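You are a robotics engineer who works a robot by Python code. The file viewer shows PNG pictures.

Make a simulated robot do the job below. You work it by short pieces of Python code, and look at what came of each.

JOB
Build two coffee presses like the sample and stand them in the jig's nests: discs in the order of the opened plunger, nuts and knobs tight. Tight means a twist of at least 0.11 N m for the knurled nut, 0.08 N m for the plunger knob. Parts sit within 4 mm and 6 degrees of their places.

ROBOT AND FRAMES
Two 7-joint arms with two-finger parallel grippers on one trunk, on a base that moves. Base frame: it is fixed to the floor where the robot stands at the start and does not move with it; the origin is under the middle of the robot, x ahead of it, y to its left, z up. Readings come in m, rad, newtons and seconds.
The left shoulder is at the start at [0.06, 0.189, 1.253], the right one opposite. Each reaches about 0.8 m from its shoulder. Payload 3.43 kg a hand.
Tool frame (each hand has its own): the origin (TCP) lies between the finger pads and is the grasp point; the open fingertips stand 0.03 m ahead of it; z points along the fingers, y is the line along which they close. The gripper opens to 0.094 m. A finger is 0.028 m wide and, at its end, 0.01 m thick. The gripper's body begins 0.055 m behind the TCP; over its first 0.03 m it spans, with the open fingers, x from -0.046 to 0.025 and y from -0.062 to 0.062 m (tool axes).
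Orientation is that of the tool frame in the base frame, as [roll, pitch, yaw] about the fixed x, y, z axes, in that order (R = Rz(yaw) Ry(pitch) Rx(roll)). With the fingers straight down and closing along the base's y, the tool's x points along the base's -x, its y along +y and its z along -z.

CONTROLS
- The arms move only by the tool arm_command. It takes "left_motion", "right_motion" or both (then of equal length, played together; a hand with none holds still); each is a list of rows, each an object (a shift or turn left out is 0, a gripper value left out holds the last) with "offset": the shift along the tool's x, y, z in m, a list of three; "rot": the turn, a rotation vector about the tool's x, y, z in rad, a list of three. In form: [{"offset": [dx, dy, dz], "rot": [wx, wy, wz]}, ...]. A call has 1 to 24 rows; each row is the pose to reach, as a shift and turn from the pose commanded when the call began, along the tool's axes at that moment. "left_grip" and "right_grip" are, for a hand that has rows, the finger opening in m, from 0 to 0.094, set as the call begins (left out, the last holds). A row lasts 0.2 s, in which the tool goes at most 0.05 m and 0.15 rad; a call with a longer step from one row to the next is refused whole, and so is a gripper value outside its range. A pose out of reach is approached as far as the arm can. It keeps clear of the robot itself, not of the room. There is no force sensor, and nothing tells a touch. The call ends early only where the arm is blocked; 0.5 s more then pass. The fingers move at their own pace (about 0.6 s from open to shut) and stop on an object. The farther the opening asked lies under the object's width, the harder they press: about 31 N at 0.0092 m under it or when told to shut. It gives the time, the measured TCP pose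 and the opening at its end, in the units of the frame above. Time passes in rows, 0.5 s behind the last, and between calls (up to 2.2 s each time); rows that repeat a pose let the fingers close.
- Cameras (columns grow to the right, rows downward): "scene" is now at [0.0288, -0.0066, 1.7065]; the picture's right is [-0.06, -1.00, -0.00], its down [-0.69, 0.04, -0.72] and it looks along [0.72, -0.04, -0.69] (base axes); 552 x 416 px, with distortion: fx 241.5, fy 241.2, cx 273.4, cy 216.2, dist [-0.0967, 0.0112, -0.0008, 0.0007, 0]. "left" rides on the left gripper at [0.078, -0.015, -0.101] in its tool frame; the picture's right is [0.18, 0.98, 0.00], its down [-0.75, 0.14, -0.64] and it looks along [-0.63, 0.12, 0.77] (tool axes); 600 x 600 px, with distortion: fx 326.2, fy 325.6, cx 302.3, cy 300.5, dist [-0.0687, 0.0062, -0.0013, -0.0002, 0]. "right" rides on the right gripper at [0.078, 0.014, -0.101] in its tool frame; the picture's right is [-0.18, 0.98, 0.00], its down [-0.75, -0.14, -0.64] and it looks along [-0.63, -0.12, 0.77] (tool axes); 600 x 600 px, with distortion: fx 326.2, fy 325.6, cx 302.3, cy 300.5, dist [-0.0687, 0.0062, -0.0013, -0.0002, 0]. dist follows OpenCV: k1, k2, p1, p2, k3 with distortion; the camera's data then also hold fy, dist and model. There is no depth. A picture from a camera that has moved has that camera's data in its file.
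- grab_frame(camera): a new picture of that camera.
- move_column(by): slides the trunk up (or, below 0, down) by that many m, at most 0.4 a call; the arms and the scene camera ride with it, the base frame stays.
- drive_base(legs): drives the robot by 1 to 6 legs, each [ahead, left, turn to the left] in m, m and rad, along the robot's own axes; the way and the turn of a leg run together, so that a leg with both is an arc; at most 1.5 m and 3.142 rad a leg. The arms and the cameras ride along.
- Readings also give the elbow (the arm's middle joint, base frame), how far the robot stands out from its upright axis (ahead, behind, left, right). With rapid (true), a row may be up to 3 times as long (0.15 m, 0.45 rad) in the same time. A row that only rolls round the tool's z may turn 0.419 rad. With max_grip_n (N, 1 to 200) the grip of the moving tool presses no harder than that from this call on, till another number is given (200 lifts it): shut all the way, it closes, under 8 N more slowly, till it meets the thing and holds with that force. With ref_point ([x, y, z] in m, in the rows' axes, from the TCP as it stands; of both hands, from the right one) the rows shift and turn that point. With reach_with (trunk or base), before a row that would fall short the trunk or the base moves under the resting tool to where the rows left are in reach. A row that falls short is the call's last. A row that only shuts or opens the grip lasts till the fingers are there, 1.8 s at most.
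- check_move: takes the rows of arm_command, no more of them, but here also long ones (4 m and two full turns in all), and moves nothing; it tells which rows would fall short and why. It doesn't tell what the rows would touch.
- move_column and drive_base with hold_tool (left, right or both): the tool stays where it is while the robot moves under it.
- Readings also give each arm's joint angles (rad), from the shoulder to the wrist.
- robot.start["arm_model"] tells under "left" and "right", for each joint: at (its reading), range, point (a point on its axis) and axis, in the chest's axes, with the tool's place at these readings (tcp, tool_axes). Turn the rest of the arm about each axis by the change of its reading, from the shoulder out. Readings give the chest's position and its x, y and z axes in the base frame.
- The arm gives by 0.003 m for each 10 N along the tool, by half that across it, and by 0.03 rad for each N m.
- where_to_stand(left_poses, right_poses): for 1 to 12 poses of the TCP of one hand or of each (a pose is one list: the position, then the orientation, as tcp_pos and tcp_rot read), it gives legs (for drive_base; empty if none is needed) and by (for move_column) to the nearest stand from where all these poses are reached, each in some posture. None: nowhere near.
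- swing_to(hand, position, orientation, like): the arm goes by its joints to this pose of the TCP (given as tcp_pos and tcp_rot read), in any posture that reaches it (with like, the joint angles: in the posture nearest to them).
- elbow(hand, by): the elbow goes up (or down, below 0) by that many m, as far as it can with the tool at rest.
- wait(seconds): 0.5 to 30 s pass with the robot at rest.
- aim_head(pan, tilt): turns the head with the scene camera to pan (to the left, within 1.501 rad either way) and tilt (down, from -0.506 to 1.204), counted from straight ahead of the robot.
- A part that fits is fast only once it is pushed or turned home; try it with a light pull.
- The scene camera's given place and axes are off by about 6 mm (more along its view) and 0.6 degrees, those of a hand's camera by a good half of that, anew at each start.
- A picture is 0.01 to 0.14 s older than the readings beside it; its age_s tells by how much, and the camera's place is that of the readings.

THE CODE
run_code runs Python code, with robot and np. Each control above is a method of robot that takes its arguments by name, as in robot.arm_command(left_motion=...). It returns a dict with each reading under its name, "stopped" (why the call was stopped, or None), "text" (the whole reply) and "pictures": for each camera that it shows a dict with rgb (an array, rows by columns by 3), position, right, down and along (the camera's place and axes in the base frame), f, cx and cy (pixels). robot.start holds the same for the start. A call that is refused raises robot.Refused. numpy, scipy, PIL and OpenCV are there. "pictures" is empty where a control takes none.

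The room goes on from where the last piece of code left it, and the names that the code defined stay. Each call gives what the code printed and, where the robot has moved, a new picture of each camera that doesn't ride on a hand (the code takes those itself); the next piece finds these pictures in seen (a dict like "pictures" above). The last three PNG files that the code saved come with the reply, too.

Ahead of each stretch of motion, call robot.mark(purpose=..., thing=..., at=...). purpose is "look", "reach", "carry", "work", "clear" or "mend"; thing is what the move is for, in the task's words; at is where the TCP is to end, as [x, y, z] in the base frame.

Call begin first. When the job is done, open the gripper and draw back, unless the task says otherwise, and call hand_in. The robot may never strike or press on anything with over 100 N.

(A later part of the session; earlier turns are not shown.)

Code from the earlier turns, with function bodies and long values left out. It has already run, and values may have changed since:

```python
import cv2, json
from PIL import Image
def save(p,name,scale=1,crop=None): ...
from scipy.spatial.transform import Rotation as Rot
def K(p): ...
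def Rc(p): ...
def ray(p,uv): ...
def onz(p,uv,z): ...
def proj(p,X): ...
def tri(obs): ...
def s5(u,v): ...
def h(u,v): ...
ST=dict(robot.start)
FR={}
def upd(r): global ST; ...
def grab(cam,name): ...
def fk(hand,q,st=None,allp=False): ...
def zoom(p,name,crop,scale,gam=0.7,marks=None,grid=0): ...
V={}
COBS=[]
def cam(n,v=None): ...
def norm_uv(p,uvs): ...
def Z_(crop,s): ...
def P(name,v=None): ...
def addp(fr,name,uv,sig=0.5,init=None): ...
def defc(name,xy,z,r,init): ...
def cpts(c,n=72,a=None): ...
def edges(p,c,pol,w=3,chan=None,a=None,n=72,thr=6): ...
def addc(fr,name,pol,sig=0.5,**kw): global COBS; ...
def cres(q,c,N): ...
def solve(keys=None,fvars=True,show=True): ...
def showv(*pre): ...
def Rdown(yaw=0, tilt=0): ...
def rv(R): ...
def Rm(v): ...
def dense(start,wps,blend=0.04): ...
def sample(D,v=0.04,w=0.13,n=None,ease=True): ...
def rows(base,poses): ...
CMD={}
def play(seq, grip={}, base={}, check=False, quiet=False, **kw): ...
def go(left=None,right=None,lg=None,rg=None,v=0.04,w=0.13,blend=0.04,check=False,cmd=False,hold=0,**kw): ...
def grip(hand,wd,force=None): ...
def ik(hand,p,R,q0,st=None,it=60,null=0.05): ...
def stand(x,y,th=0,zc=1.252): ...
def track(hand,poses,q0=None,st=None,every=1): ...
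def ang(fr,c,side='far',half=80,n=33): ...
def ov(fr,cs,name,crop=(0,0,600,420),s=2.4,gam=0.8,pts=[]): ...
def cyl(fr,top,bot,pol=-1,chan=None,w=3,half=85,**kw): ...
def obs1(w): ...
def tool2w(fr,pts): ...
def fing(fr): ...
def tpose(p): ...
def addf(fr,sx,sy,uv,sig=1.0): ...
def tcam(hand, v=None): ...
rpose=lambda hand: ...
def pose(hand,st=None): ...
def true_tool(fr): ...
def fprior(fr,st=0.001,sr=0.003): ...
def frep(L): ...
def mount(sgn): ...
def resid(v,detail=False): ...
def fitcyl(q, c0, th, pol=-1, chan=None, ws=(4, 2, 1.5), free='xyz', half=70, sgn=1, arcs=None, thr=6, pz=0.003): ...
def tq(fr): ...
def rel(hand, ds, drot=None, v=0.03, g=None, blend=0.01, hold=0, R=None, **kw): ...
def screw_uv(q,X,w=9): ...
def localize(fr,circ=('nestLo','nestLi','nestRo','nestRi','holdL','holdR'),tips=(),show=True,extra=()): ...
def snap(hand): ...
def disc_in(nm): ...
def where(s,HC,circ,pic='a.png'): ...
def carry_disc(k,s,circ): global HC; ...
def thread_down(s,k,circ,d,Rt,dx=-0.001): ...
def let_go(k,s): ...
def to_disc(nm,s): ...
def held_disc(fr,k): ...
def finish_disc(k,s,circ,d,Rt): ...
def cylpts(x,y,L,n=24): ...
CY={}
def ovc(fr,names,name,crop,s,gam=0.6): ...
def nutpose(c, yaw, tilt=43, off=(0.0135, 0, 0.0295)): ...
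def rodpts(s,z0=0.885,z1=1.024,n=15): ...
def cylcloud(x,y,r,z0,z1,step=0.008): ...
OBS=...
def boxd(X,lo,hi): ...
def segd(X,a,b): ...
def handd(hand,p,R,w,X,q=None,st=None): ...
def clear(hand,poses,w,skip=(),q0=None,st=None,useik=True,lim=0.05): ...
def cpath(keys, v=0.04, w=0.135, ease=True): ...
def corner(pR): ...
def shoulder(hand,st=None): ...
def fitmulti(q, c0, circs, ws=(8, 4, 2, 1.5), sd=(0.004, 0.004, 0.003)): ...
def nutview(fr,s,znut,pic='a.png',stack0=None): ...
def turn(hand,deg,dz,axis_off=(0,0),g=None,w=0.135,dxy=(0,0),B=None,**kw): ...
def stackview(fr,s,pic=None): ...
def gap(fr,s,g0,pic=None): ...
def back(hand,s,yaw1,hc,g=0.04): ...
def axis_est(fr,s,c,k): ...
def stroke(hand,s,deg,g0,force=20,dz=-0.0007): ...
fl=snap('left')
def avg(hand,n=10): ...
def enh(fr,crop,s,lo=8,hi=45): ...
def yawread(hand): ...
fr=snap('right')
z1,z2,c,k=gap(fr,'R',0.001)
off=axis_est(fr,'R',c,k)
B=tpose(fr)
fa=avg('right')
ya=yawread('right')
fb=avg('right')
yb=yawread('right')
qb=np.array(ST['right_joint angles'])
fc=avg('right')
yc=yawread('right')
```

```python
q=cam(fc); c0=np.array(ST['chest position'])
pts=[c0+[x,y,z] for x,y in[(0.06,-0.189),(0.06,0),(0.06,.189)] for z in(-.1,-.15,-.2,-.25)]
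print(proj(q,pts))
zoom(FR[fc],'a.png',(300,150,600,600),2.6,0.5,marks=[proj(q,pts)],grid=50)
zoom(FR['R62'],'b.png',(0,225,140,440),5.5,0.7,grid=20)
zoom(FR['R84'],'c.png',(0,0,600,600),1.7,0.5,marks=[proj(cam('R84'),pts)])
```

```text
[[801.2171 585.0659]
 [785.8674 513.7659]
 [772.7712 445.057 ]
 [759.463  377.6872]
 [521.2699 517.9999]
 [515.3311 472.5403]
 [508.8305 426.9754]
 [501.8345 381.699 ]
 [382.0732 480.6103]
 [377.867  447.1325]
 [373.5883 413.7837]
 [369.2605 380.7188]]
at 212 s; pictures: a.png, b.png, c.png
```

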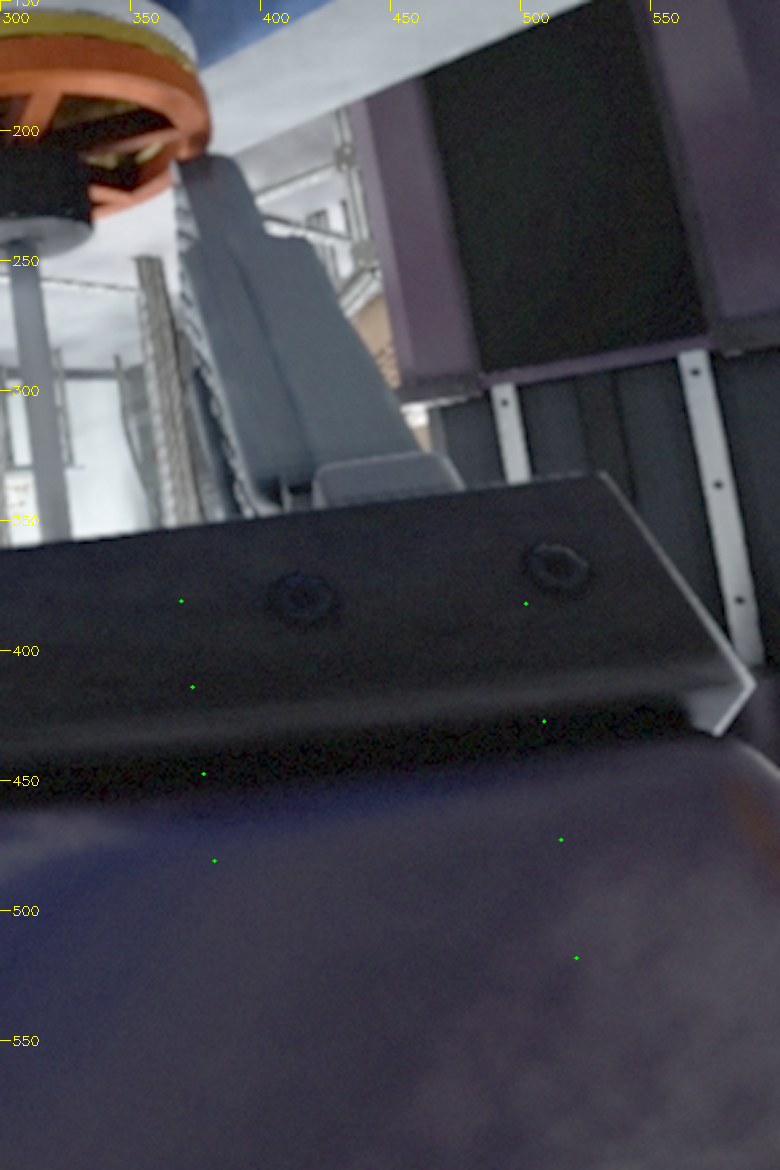

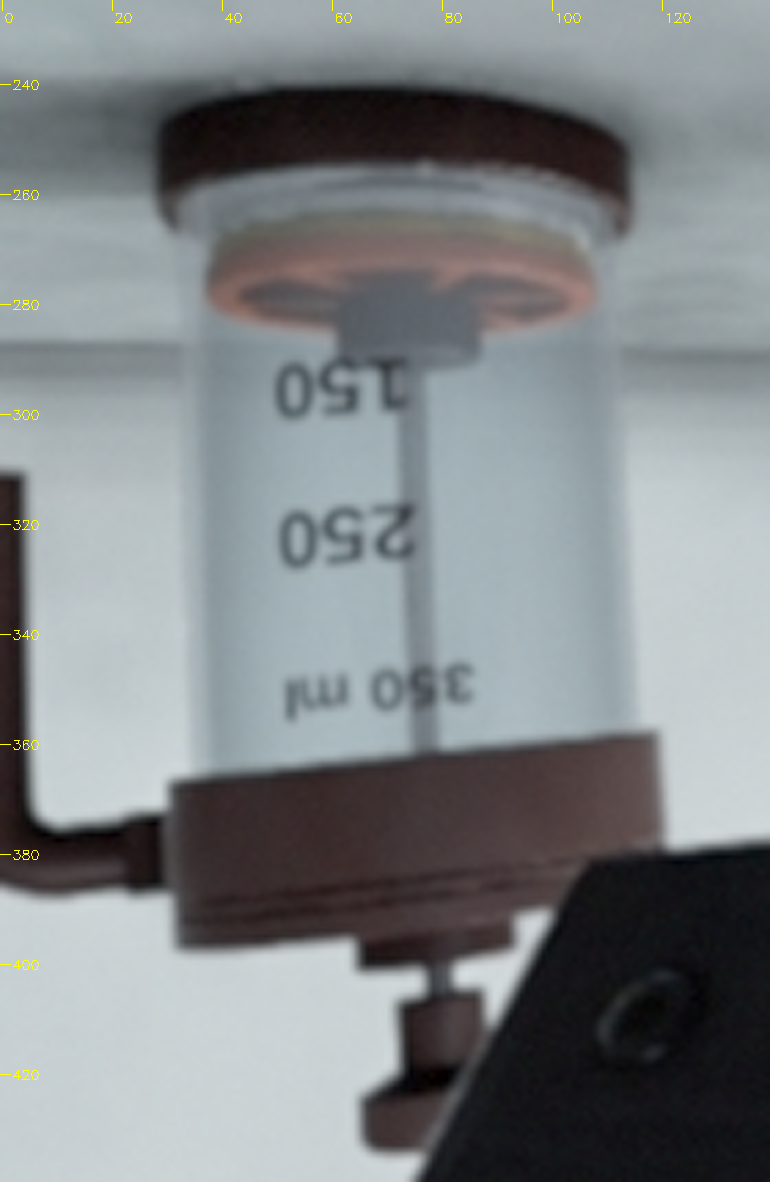

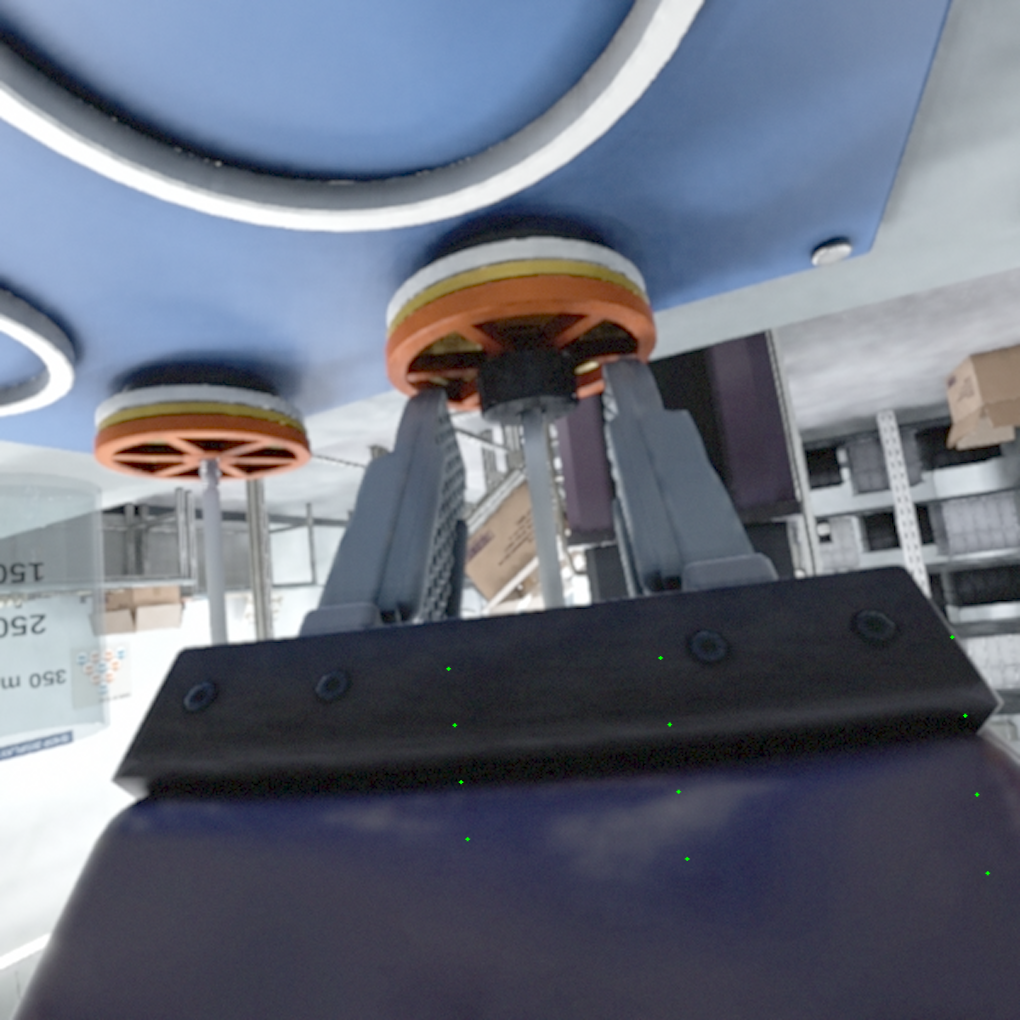

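```python
q=cam(fc); d=ray(q,(590,405)); print('carriage bottom',q['position']+d*(0.125-q['position'][0])/d[0])
localize('R62',circ=('nestRo','nestRi'))
q=cam('R62'); zb=Z_((0,225),5.5)
def oncyl(q,uv,xy,r,near=True):
    d=ray(q,uv); o=q['position']; e=o[:2]-np.array(xy); a=d[:2]@d[:2]; b=e@d[:2]; cc=e@e-r*r; disc=b*b-a*cc
    t=(-b+(-1 if near else 1)*np.sqrt(max(disc,0)))/a; X=o+t*d
    return X,np.degrees(np.arctan2(X[1]-xy[1],X[0]-xy[0]))
S=(0.9029,-0.4585)
print('axis check',tri([(q,zb(440,980)),(cam('L2'),Z_((230,170),7)(911,868))]))
for n,xy,r in[('base bottom',(395,88),.042),('base top',(397,163),.042),('collar bottom',(422,755),.042),('collar top?',(427,893),.042),('lid bottom?',(427,905),.042),('lid top',(428,930),.042),('hub top',(438,966),.013),('knob bottom',(441,995),.007),('knob head bottom',(420,1095),.014),('knob top',(400,1150),.014),('orange top',(402,258),.034),('nut top',(410,345),.0124),
   ('150 left',(408,388),.039),('150 right',(277,392),.039),('250 l',(415,535),.039),('250 r',(280,541),.039),('350 l',(473,683),.039),('350 r',(287,700),.039),('handle root',(170,850),.042)]:
    X,a=oncyl(q,zb(*xy),S,r); print(n,'z %.4f'%X[2],'az %.0f'%a)
# widths
for n,a,b in[('base',(158,170),(632,195)),('glass',(186,550),(630,530)),('collar',(172,800),(660,760)),('hub',(358,955),(516,935)),('stem',(401,1030),(483,1020))]:
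    d1,d2=ray(q,zb(*a)),ray(q,zb(*b)); ang_=abs(np.arctan2(d1[1],d1[0])-np.arctan2(d2[1],d2[0])); print(n,'r %.4f'%(np.sin(ang_/2)*np.linalg.norm(np.array(S)-q['position'][:2])))
zoom(FR['S1'],'a.png',(268,210,318,270),14,0.6,grid=10)
zoom(FR['R63'],'b.png',(0,260,120,430),6,0.9,grid=20)
zoom(FR['S3'],'c.png',(300,230,385,295),12,0.8,grid=10)
```

```text
carriage bottom [ 0.125  -0.4122  1.0638]
R62 loc: screws 0 [] edges [33, 33] corr [ 0.2  0.9 -1.   0.9 -0.6 -1.4]
axis check (array([ 0.9041, -0.4606,  1.0138]), [array([ 0.1, -0.3]), array([-0.1,  0.1])])
base bottom z 0.8509 az -170
base top z 0.8651 az -170
collar bottom z 0.9714 az -171
collar top? z 0.9951 az -171
lid bottom? z 0.9972 az -171
lid top z 1.0014 az -171
hub top z 1.0102 az -165
knob bottom z 1.0162 az -156
knob head bottom z 1.0330 az -147
knob top z 1.0427 az -127
orange top z 0.8808 az -170
nut top z 0.8926 az -165
150 left z 0.9060 az -171
150 right z 0.9050 az -139
250 l z 0.9326 az -172
250 r z 0.9316 az -139
350 l z 0.9596 az 177
350 r z 0.9595 az -139
handle root z 0.9834 az -91
base r 0.0411
glass r 0.0376
collar r 0.0408
hub r 0.0132
stem r 0.0068
at 212 s; pictures: a.png, b.png, c.png
```

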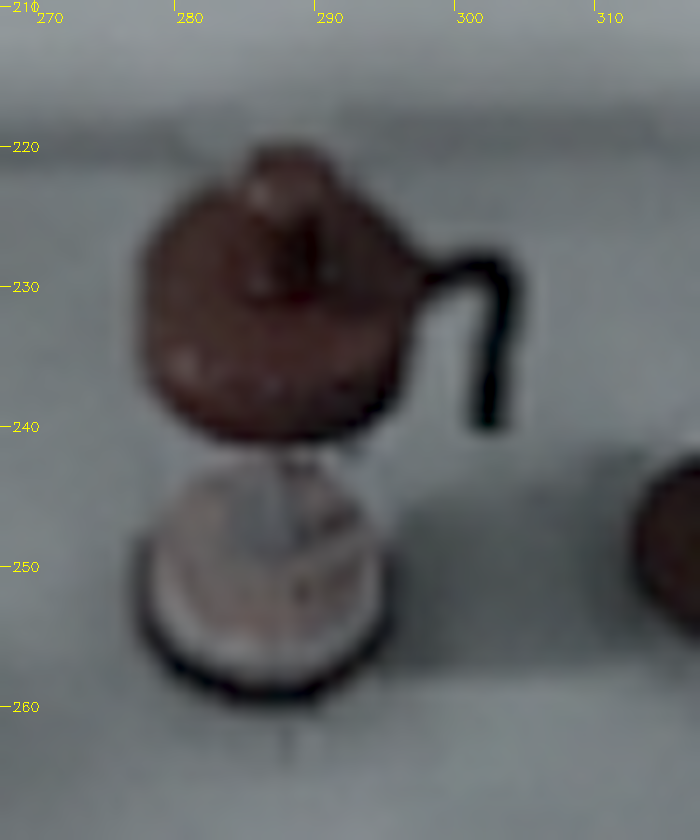

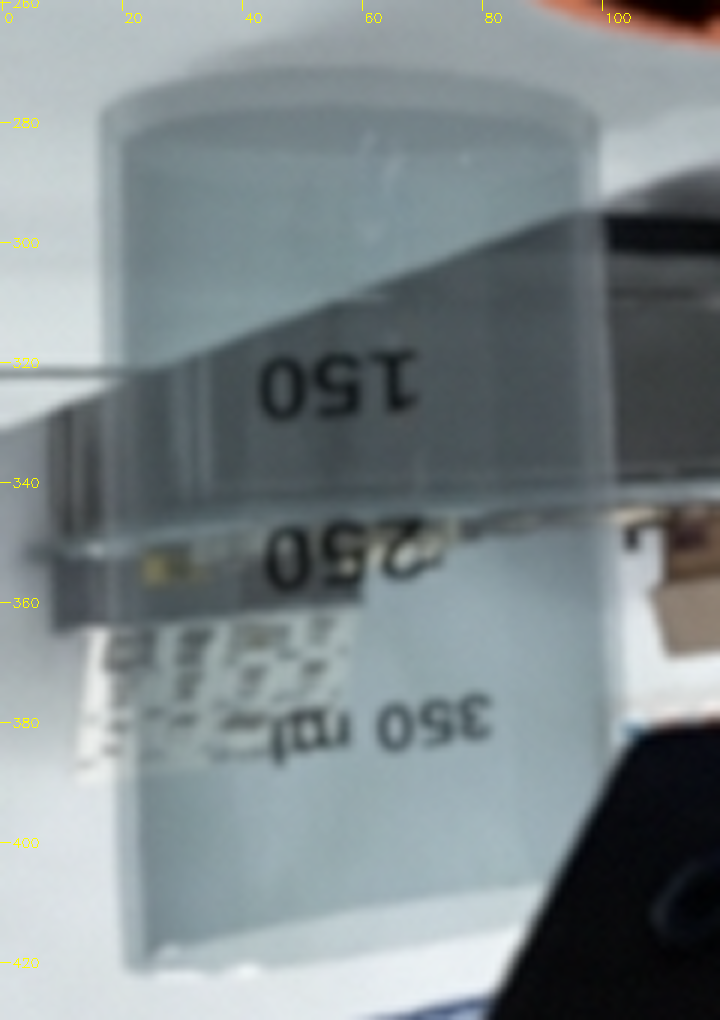

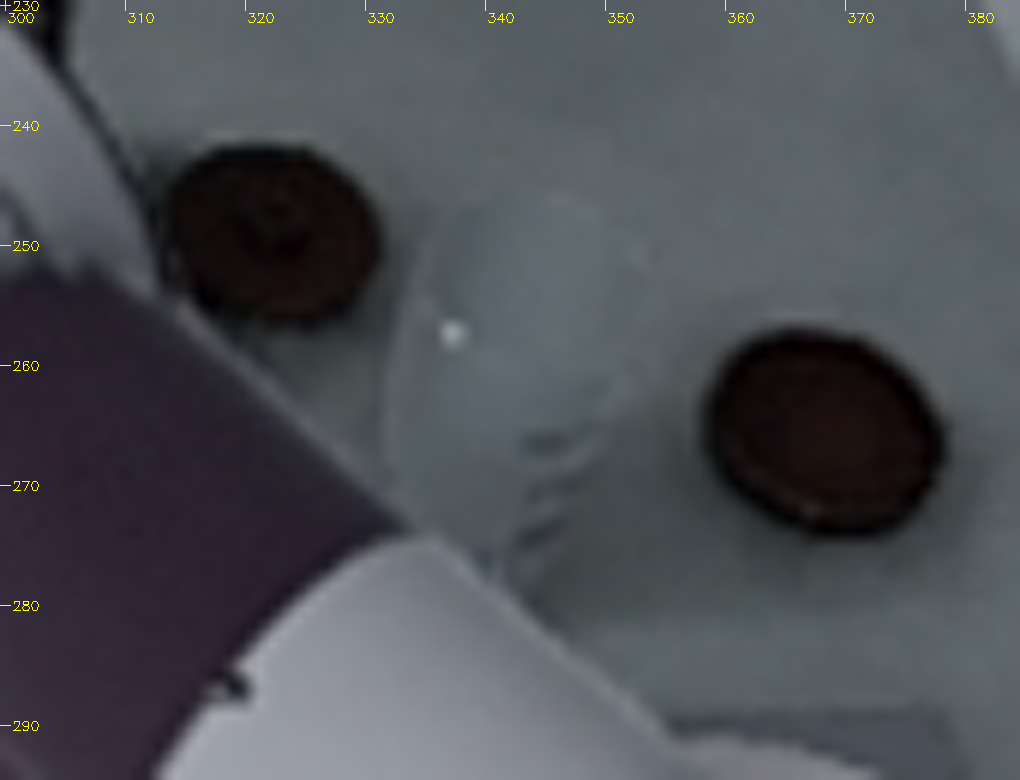

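```python
z2=Z_((230,170),7); q=cam('L2')
for n,xy in[('glassR near bottom',(258,345))]:
    X=onz(q,z2(*xy),0.85); u=X[:2]-q['position'][:2]; u/=np.linalg.norm(u); print(n,X[:2]+0.038*u)
za=Z_((268,210),14); z1=Z_((0,160),5)
print('handle end',tri([(cam('S1'),za(488,428)),(cam('L1'),z1(222,716)),(cam('R62'),(-1.5,310.5))]))
defc('glassL','glassL','glass.z','glass.r',[0.567,-0.08,0.988,0.038]); defc('glassLb','glassL','table.z','glass.r',[0,0,0,0])
defc('glassR','glassR','glass.z','glass.r',[0.79,-0.667,0.988,0.038]); defc('glassRb','glassR','table.z','glass.r',[0,0,0,0])
a=ov('L1',['glassL','glassLb'],None,(400,0,600,150),3.5,1.0); b=ov('L2',['glassR','glassRb'],None,(235,210,300,297),6.03,1.0)
Image.fromarray(np.hstack([a[:524],b[:524]])).save('a.png')
a=ov('R29',['glassR','glassRb'],None,(0,310,120,430),5,1.0); b=ov('R63',['glassL','glassLb'],None,(0,260,170,430),600/170,1.0)
Image.fromarray(np.hstack([a[:600],b[:600]])).save('b.png')
```

```text
glassR near bottom [ 0.7822 -0.6705]
handle end (array([ 0.9216, -0.5294,  0.9114]), [array([-0.3,  0.2]), array([0.2, 0.6]), array([-1.8,  0.4])])
at 212 s; pictures: a.png, b.png
```

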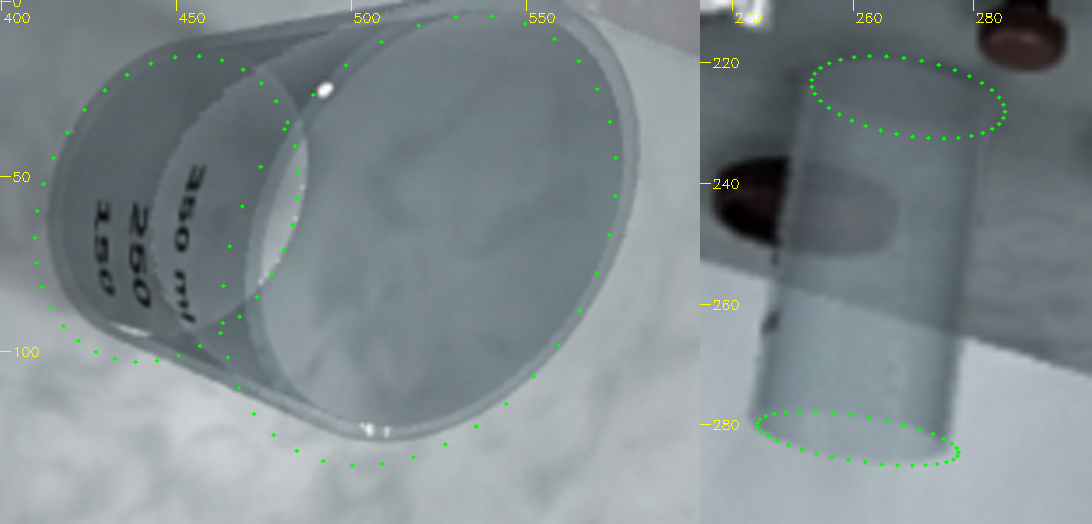

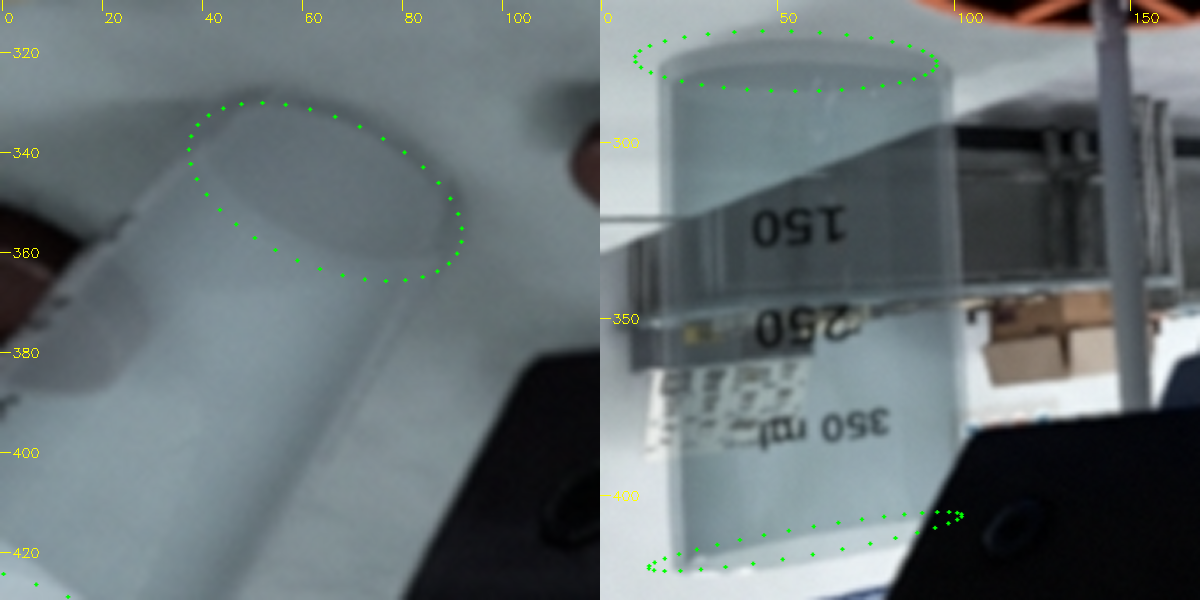

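```python
V['glassL.x']=0.563;V['glassL.y']=-0.0765;V['glassR.x']=0.786;V['glassR.y']=-0.668;V['glass.z']=0.989
for w in(3,2,1.5):
    addc('L1','glassL',0,a=ang('L1','glassL','far',100),w=w,thr=2); addc('L1','glassLb',0,a=ang('L1','glassLb','near',70),w=w,thr=1.5)
    addc('L2','glassL',0,w=w,thr=2,a=ang('L2','glassL','far',60)); addc('L0','glassLb',0,a=ang('L0','glassLb','near',70),w=w,thr=2); addc('L0','glassL',0,a=ang('L0','glassL','far',80),w=w,thr=2)
    addc('L2','glassR',0,a=ang('L2','glassR','far',80),w=w,thr=2); addc('L2','glassRb',0,a=ang('L2','glassR','near',80),w=w,thr=1); addc('R29','glassRb',0,a=ang('R29','glassR','near',80),w=w,thr=1)
    solve(keys=[k for k in V if k.startswith('glass')],fvars=False,show=False)
showv('glass')
a=ov('L1',['glassL','glassLb'],None,(400,0,600,150),3.5,1.0); b=ov('L2',['glassR','glassRb'],None,(235,210,300,297),6.03,1.0)
Image.fromarray(np.hstack([a[:524],b[:524]])).save('a.png')
for s in'LR': OBS['glass'+s]=cylcloud(V['glass%s.x'%s],V['glass%s.y'%s],0.038,0.85,V['glass.z'])
OBS['sample']=np.vstack([cylcloud(0.904,-0.46,0.042,0.85,1.002),cylcloud(0.904,-0.46,0.014,1.0,1.043),cylcloud(0.922,-0.53,0.007,0.91,0.99),cylcloud(0.916,-0.51,0.007,0.975,0.99)])
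SB=stand(0.335,-0.40)
for yaw in(-90,-60,-45,-30,30,45,60,75,90,120,135,150,180):
    q,e1,e2=ik('right',np.array([0.9065,-0.618,0.896]),Rdown(yaw),[0,1,0.4,1,0,0.7,0],SB)
    print(yaw,end=' '); clear('right',[(np.array([0.9065,-0.618,z]),Rdown(yaw)) for z in(0.896,0.93,0.97,1.0)],0.042,q0=q,st=SB,lim=0.04)
```

```text
glassL.x=0.5623(0.1)  glassL.y=-0.0779(0.1)  glass.z=0.9879(0.2)  glass.r=0.0380(0.1)  glassR.x=0.7839(0.4)  glassR.y=-0.6662(0.6)  
-90 {'glassR': (0.021, 'body', 1), 'sample': (-0.009, 'cam', 0)} ik err 0.0000
 q min [0.06 1.06 0.04 1.08 0.   0.68 1.51] max [0.06 1.3  0.08 1.25 0.   0.79 1.51] end [0.06 1.06 0.04 1.25 0.   0.79 1.51]
-60 {'glassR': (0.028, 'body', 0), 'sample': (0.015, 'cam', 0)} ik err 0.0000
 q min [0.06 1.06 0.04 1.08 0.   0.68 0.99] max [0.06 1.3  0.08 1.25 0.   0.79 0.99] end [0.06 1.06 0.04 1.25 0.   0.79 0.99]
-45 {'glassR': (0.023, 'body', 0), 'sample': (0.016, 'body', 0)} ik err 0.0000
 q min [0.06 1.06 0.04 1.08 0.   0.68 0.73] max [0.06 1.3  0.08 1.25 0.   0.79 0.73] end [0.06 1.06 0.04 1.25 0.   0.79 0.73]
-30 {'glassR': (0.028, 'body', 0), 'sample': (0.014, 'body', 0)} ik err 0.0000
 q min [0.06 1.06 0.04 1.08 0.   0.68 0.46] max [0.06 1.3  0.08 1.25 0.   0.79 0.46] end [0.06 1.06 0.04 1.25 0.   0.79 0.46]
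30 {'glassR': (-0.003, 'cam', 0), 'sample': (0.006, 'body', 1)} ik err 0.0000
 q min [ 0.06  1.06  0.04  1.08  0.    0.68 -0.58] max [ 0.06  1.3   0.08  1.25  0.    0.79 -0.58] end [ 0.06  1.06  0.04  1.25  0.    0.79 -0.58]
45 {'glassR': (0.0, 'cam', 0), 'sample': (0.02, 'body', 0)} ik err 0.0000
 q min [ 0.06  1.06  0.04  1.08  0.    0.68 -0.85] max [ 0.06  1.3   0.08  1.25  0.    0.79 -0.84] end [ 0.06  1.06  0.04  1.25  0.    0.79 -0.84]
60 {'glassR': (0.014, 'cam', 0), 'sample': (0.032, 'body', 1)} ik err 0.0000
 q min [ 0.06  1.06  0.04  1.08  0.    0.68 -1.11] max [ 0.06  1.3   0.08  1.25  0.    0.79 -1.11] end [ 0.06  1.06  0.04  1.25  0.    0.79 -1.11]
75 {'glassR': (0.026, 'body', 0), 'sample': (0.037, 'body', 0)} ik err 0.0000
 q min [ 0.06  1.06  0.04  1.08  0.    0.68 -1.37] max [ 0.06  1.3   0.08  1.25  0.    0.79 -1.37] end [ 0.06  1.06  0.04  1.25  0.    0.79 -1.37]
90 {'glassR': (0.024, 'body', 0), 'sample': (0.035, 'body', 0)} ik err 0.0000
 q min [ 0.06  1.06  0.04  1.08  0.    0.68 -1.63] max [ 0.06  1.3   0.08  1.25  0.    0.79 -1.63] end [ 0.06  1.06  0.04  1.25  0.    0.79 -1.63]
120 {'glassR': (0.028, 'body', 0), 'sample': (0.016, 'body', 1)} ik err 0.0000
 q min [ 0.06  1.06  0.04  1.08  0.    0.68 -2.15] max [ 0.06  1.3   0.09  1.25  0.    0.79 -2.15] end [ 0.06  1.06  0.04  1.25  0.    0.79 -2.15]
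135 {'glassR': (0.019, 'body', 0), 'sample': (0.006, 'body', 0)} ik err 0.0000
 q min [ 0.06  1.06  0.04  1.08  0.    0.68 -2.42] max [ 0.06  1.3   0.09  1.25  0.    0.79 -2.42] end [ 0.06  1.06  0.04  1.25  0.    0.79 -2.42]
150 {'glassR': (0.016, 'body', 1), 'sample': (0.014, 'body', 1)} ik err 0.0000
 q min [ 0.06  1.06  0.04  1.08  0.    0.68 -2.68] max [ 0.06  1.3   0.09  1.25  0.    0.79 -2.68] end [ 0.06  1.06  0.04  1.25  0.    0.79 -2.68]
180 {'glassR': (0.039, 'body', 1), 'sample': (0.017, 'body', 0)} ik err 0.0107
 q min [ 0.08  1.18 -0.22  1.26  0.05  0.65  3.  ] max [ 0.08  1.44 -0.21  1.4   0.06  0.77  3.  ] end [ 0.08  1.18 -0.21  1.4   0.05  0.77  3.  ]
at 212 s; pictures: a.png
```

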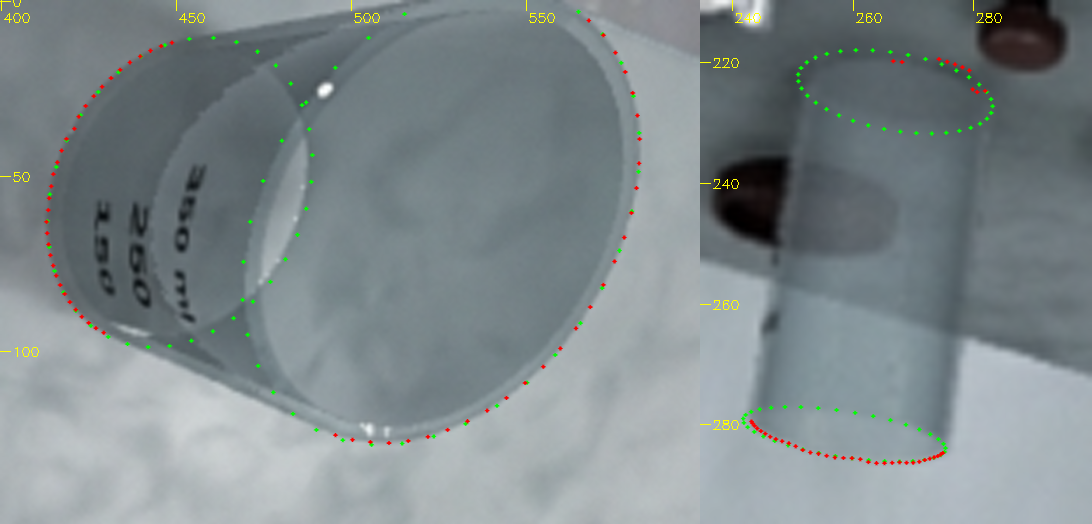

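```python
def jclear(hand,q0,q1,w,skip=(),st=None):
    Ps=[fk(hand,np.array(q0)+(np.array(q1)-q0)*t,st) for t in np.linspace(0,1,25)]
    print('tcp z min %.3f'%min(p[2] for p,R in Ps),'path',[np.round(p,2).tolist() for p,R in Ps[::6]]); clear(hand,Ps,w,skip,useik=False,lim=0.08)
k=corner(pose('right'))
seq=cpath([k,[0.596,-0.412,0.93,130,43],[0.62,-0.45,1.05,105,40]])
q0=clear('right',seq,0.05)
tgt=(np.array([0.7965,-0.618,1.07]),Rdown(80))
q1,e1,e2=ik('right',*tgt,[0.1,0.9,0.2,1.2,0,0.8,-1.5]); print(q1,e1,e2)
jclear('right',q0,q1,0.05)
play({'right':seq},check=True)
```

```text
{'rodR': (0.019, 'body', 0), 'stackR': (0.022, 'finger', 0)} ik err 0.0000
 q min [-0.09  0.59  0.25  1.43 -2.45 -0.98  0.3 ] max [ 0.1   1.04  0.36  1.85 -2.3  -0.94  0.53] end [ 0.1   0.59  0.25  1.85 -2.3  -0.94  0.53]
[ 0.1327  0.9805 -0.0142  1.2278  0.0017  0.9477 -1.5323] 3.3306690738754696e-16 2.454214811391576e-16
tcp z min 1.069 path [[0.62, -0.46, 1.08], [0.79, -0.51, 1.08], [0.87, -0.62, 1.1], [0.84, -0.67, 1.08], [0.8, -0.62, 1.07]]
{'rodR': (0.055, 'finger', 0), 'glassR': (0.046, 'finger', 22), 'sample': (0.068, 'finger', 7)} ik err 0.0000
check: 6 rows every row is in reach
at 212 s; pictures: scene
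```

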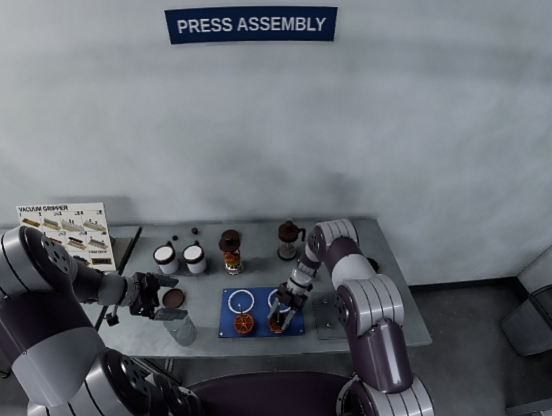

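```python
def swing(hand,p,R,like=None):
    a=dict(hand=hand,position=[float(x) for x in p],orientation=[float(x) for x in Rot.from_matrix(R).as_euler('xyz')])
    if like is not None: a['like']=[float(x) for x in like]
    r=upd(robot.swing_to(**a)); print(hand,'swing t=%.1f'%ST['time'],pose(hand)[0],ST[hand+'_joint angles'],r['stopped']); CMD[hand]=(np.array(p),R); return r
def drive(x,y,th=0.):
    x0,y0,t0=ST['robot x, y, heading']; c,s=np.cos(t0),np.sin(t0); dx,dy=x-x0,y-y0
    r=upd(robot.drive_base(legs=[[float(c*dx+s*dy),float(-s*dx+c*dy),float(th-t0)]])); print('base',ST['robot x, y, heading'],ST['chest position'],r['stopped'],'t',ST['time']); return r
robot.mark(purpose='clear',thing='knurled nut',at=[float(x) for x in seq[-1][0]])
play({'right':seq})
robot.mark(purpose='reach',thing='lid',at=[0.9065,-0.618,0.896])
tgt=(np.array([0.782,-0.618,1.062]),Rdown(80)); q1,e1,e2=ik('right',*tgt,[0.1,0.8,0.2,1.2,0,0.8,-1.5])
swing('right',*tgt,like=q1)
fa=snap('right')
drive(0.33,-0.363)
fr=snap('right'); fl=snap('left')
CY['lidR']=(0.9065,-0.618,[(0.864,.041),(0.873,.013)])
zoom(FR[fr],'a.png',(0,0,600,400),2.2,0.55,marks=[proj(cam(fr),cylpts(*CY['lidR'])),proj(cam(fr),cpts('glassR',24))],grid=50)
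zoom(FR[fl],'b.png',(0,0,600,400),2.2,0.7,grid=50)
```

```text
right t=213.7 p [ 0.623  -0.4573  1.0806] err mm [ 0.8  1.  -0.7] rot mrad [-2. -2. -6.] w 0.0493 q [0.087, 0.522, 0.37, 1.785, -2.295, -0.939, 0.543]
["right joints allow a turn about the tool's z of: [2.443, -3.665]"]
right swing t=216.8 [ 0.783  -0.6193  1.0612] [0.134, 0.976, -0.093, 1.386, -0.003, 0.871, -1.527] None
base [0.3291, -0.3619, -0.002] [0.332, -0.3607, 1.25] None t 218.6
at 219 s; pictures: scene, a.png, b.png
```

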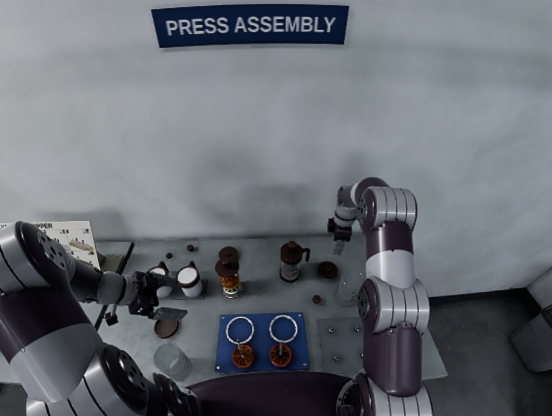

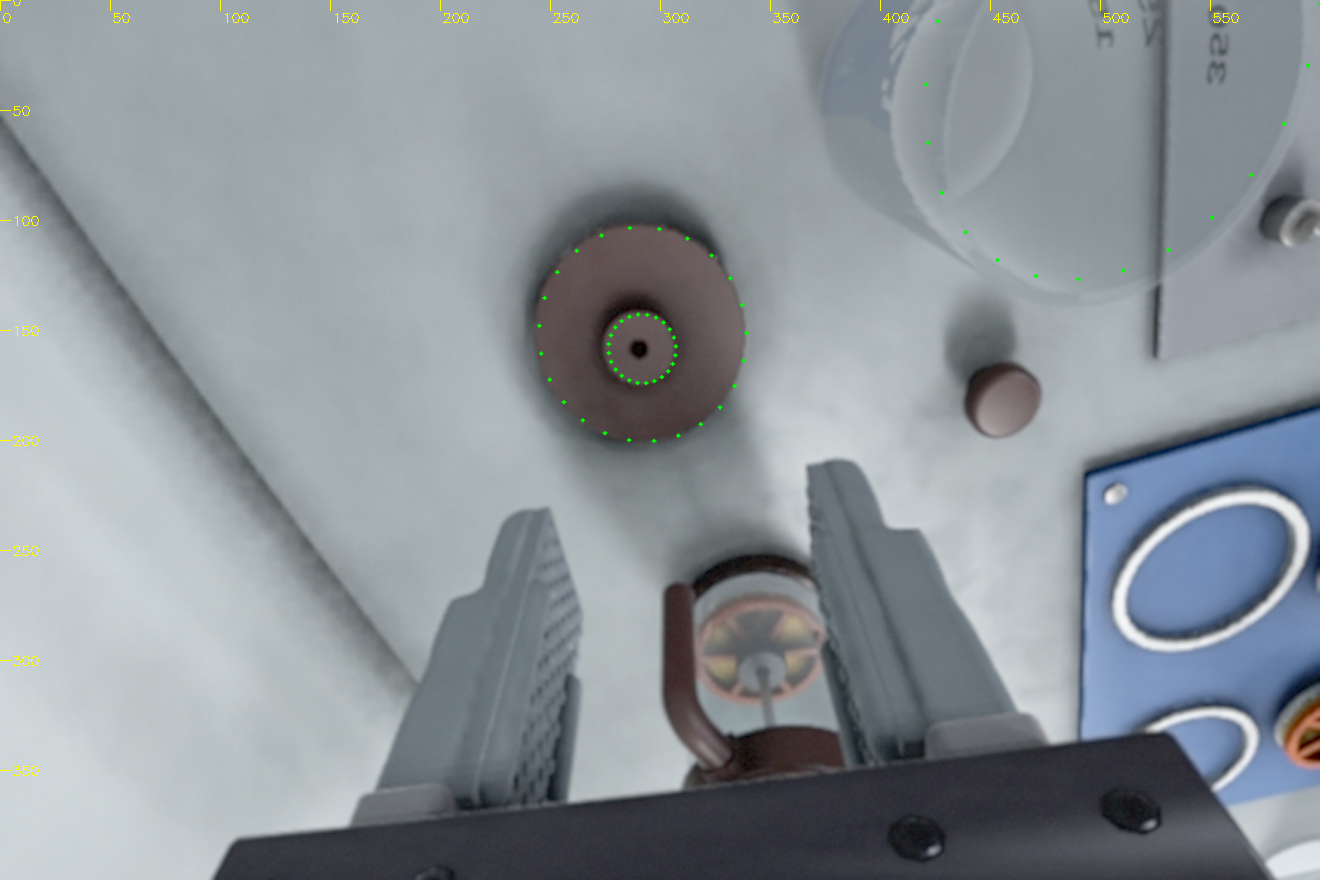

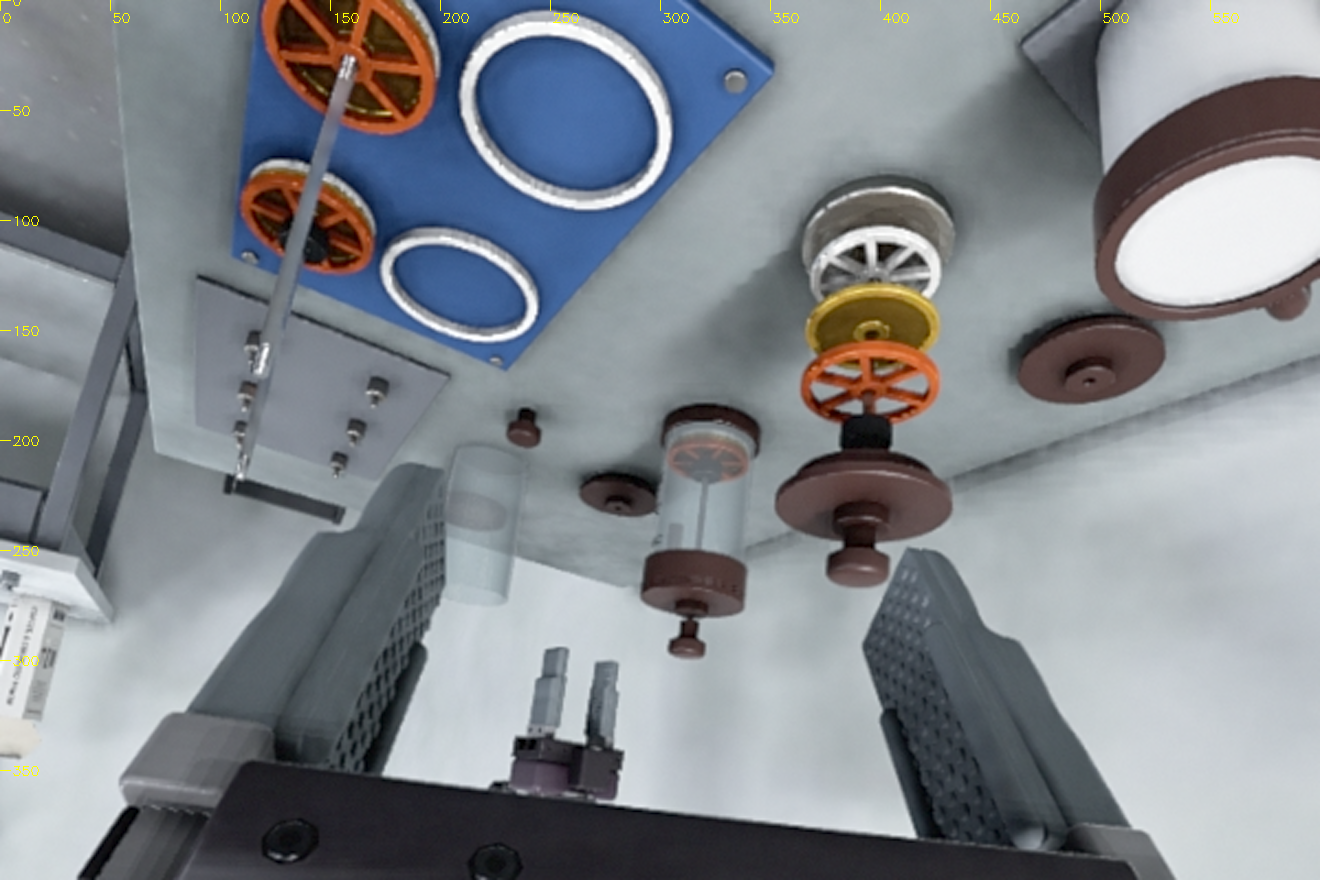

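```python
print(fa,fr,fl)
localize(fr,circ=('nestRo','nestRi')); localize(fl,circ=('nestRo','nestRi','nestLo','nestLi'))
V['glassR.x']=0.789;V['glassR.y']=-0.664
defc('lidR','lidR','lid.z','lid.r',[0.907,-0.618,0.864,0.0415]); defc('hubR','lidR','hub.z','hub.r',[0,0,0.873,0.014])
defc('knobR','knobR','knob.z','knob.r',[0.7745,-0.5476,0.874,0.014])
addp(fr,'lidhole',Z_((0,0),2.2)(639,349),init=[0.907,-0.618,0.873]); addp('L2','lidhole',z2(633,524),0.7); addp(fl,'lidhole',Z_((0,0),2.2)(618,507),1.0)
COBS=[o for o in COBS if not o[1].startswith('glassR')]
for w in(7,3,1.5):
    addc(fr,'glassR',0,w=w,thr=1.5,n=90); addc('L2','glassR',0,a=ang('L2','glassR','far',80),w=2,thr=2)
    addc(fr,'lidR',1,a=ang(fr,'lidR','far',110),w=min(w,3)); addc(fr,'hubR',-1,w=min(w,2),thr=2)
    for f_ in('L2',fl): addc(f_,'lidR',1,a=ang(f_,'lidR','far',90),w=2)
    solve(keys=[k for k in V if k.startswith(('glassR','lid','hub'))],fvars=False,show=False)
showv('glass','lid','hub')
ov(fr,['glassR','glassRb','lidR','hubR','knobR'],'a.png',(230,0,600,220),3.6,0.7)
ov(fa,['glassR','glassRb','knobR'],'b.png',(100,0,500,330),3,0.8)
```

```text
R90 R91 L92
R91 loc: screws 1 [-0.7 -0.9] edges [33, 33] corr [-0.4 -0.3 -0.7  0.1  1.7  0.6]
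L92 loc: screws 1 [-0.4  0. ] edges [33, 33, 33, 33] corr [ 1.2 -0.7 -1.1  2.1  3.1  1.9]
glassL.x=0.5623(0.1)  glassL.y=-0.0779(0.1)  glass.z=0.9879(0.2)  glass.r=0.0380(0.1)  glassR.x=0.7890(0.1)  glassR.y=-0.6644(0.1)  lidR.x=0.9074(0.2)  lidR.y=-0.6189(0.3)  lid.z=0.8638(0.4)  lid.r=0.0419(0.2)  hub.z=0.8718(1.2)  hub.r=0.0137(0.1)  lidhole.x=0.9072(0.4)  lidhole.y=-0.6188(0.5)  lidhole.z=0.8724(1.3)
at 219 s; pictures: a.png, b.png
```

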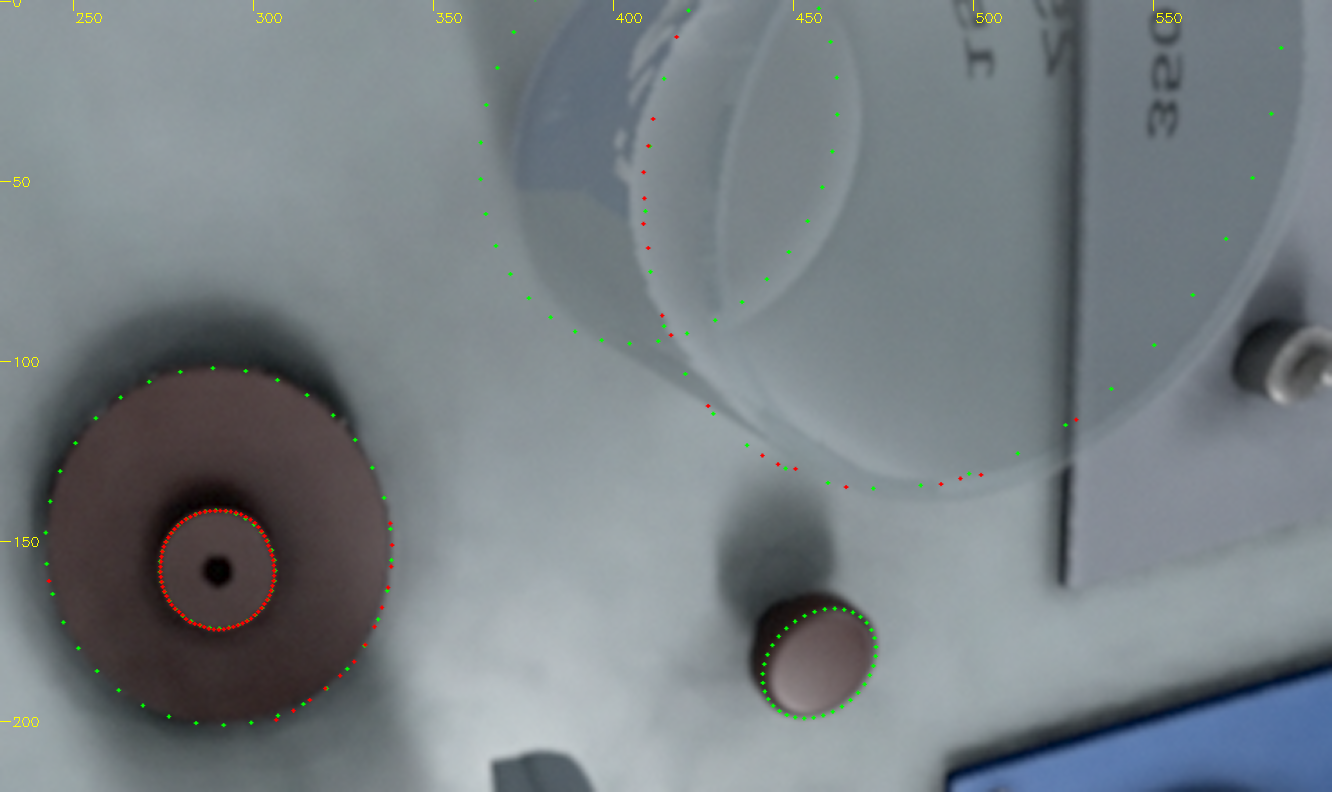

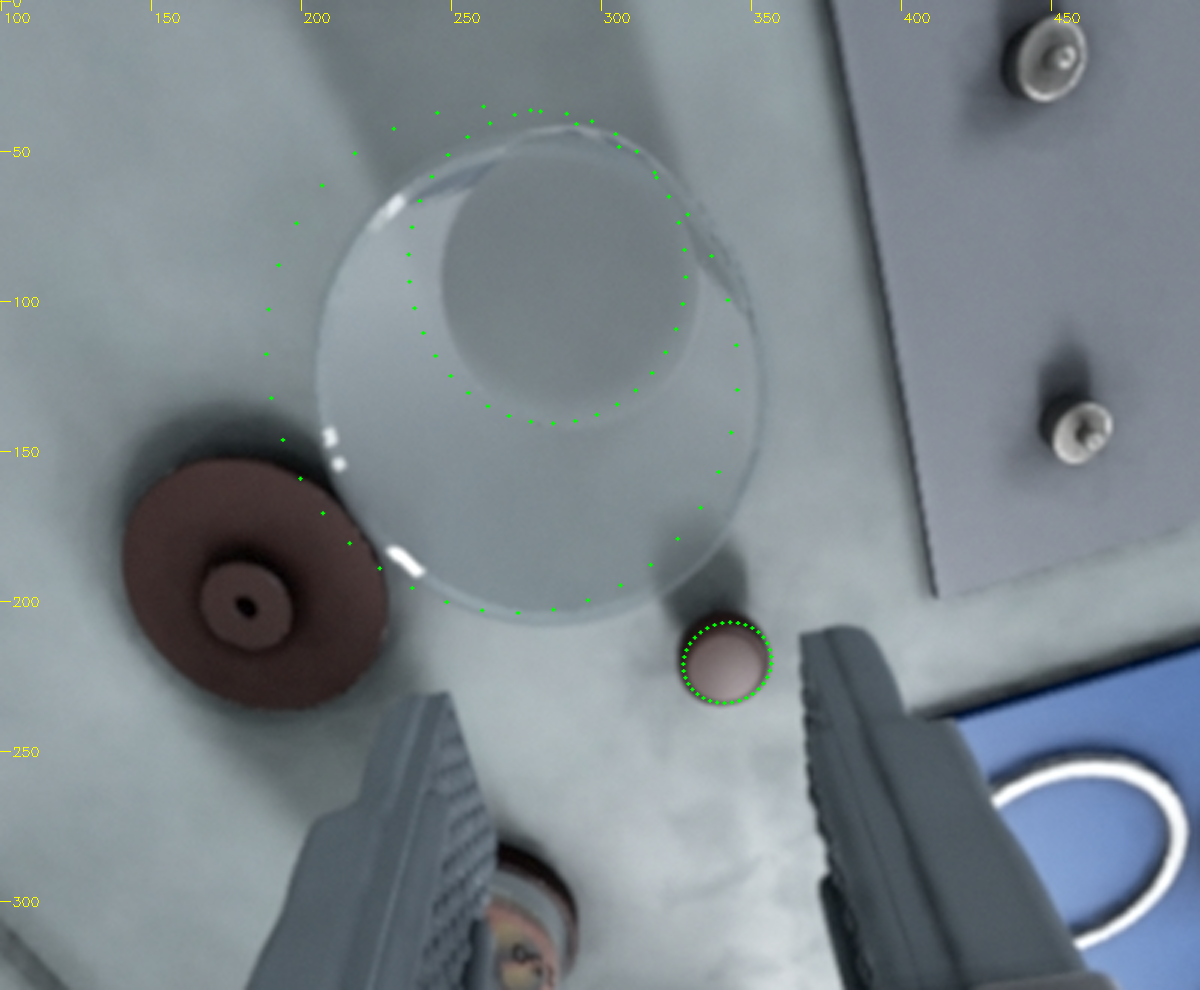

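```python
COBS=[o for o in COBS if not o[1].startswith('glassR')]; V['glassR.x']=0.7833;V['glassR.y']=-0.6635
OBS['glassR']=cylcloud(V['glassR.x'],V['glassR.y'],0.038,0.85,V['glass.z'])
def lidfit(q,c0,ws=(7,3,1.5),up=1):
    # c0: hub top centre
    return fitmulti(q,c0,[(-0.0084*up,.0419,'far',60,1,None,2),(-0.0125*up,.0419,'near',70,1,None,2),(0,.0036,'far',180,1,None,1.5)],ws=ws,sd=(.004,.004,.001))
def pick_top(hand,c,ztcp,yaw,tol=(0.003,0.003)):
    fr=snap(hand); pt,Rt=true_tool(fr)
    d=np.array([c[0],c[1],ztcp])-pt
    rel(hand,[[d[0],d[1],d[2]*0.6],d],drot=rv(Rdown(yaw)@Rt.T),R=Rt)
R80_=Rdown(80)
go(right=[([0.905,-0.619,1.0],R80_),([0.907,-0.619,0.925],R80_)],rg=0.044)
fr=snap('right'); c,e,info=lidfit(cam(fr),[0.9073,-0.6188,0.8722]); print(c,info,true_tool(fr)[0])
zoom(FR[fr],'a.png',(200,110,420,330),4.5,0.6,marks=[e])
```

```text
right t=220.7 p [ 0.9073 -0.6181  0.9268] err mm [0.3 0.9 1.8] rot mrad [-3. -2. -3.] w 0.0439 q [0.129, 1.293, -0.035, 1.148, -0.003, 0.733, -1.522]
["right joints allow a turn about the tool's z of: [4.538, -1.396]"]
[ 0.9075 -0.6171  0.8707] [(23, -0.23), (6, 1.12), (29, 0.21)] [ 0.9073 -0.6181  0.9268]
at 221 s; pictures: scene, a.png
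```

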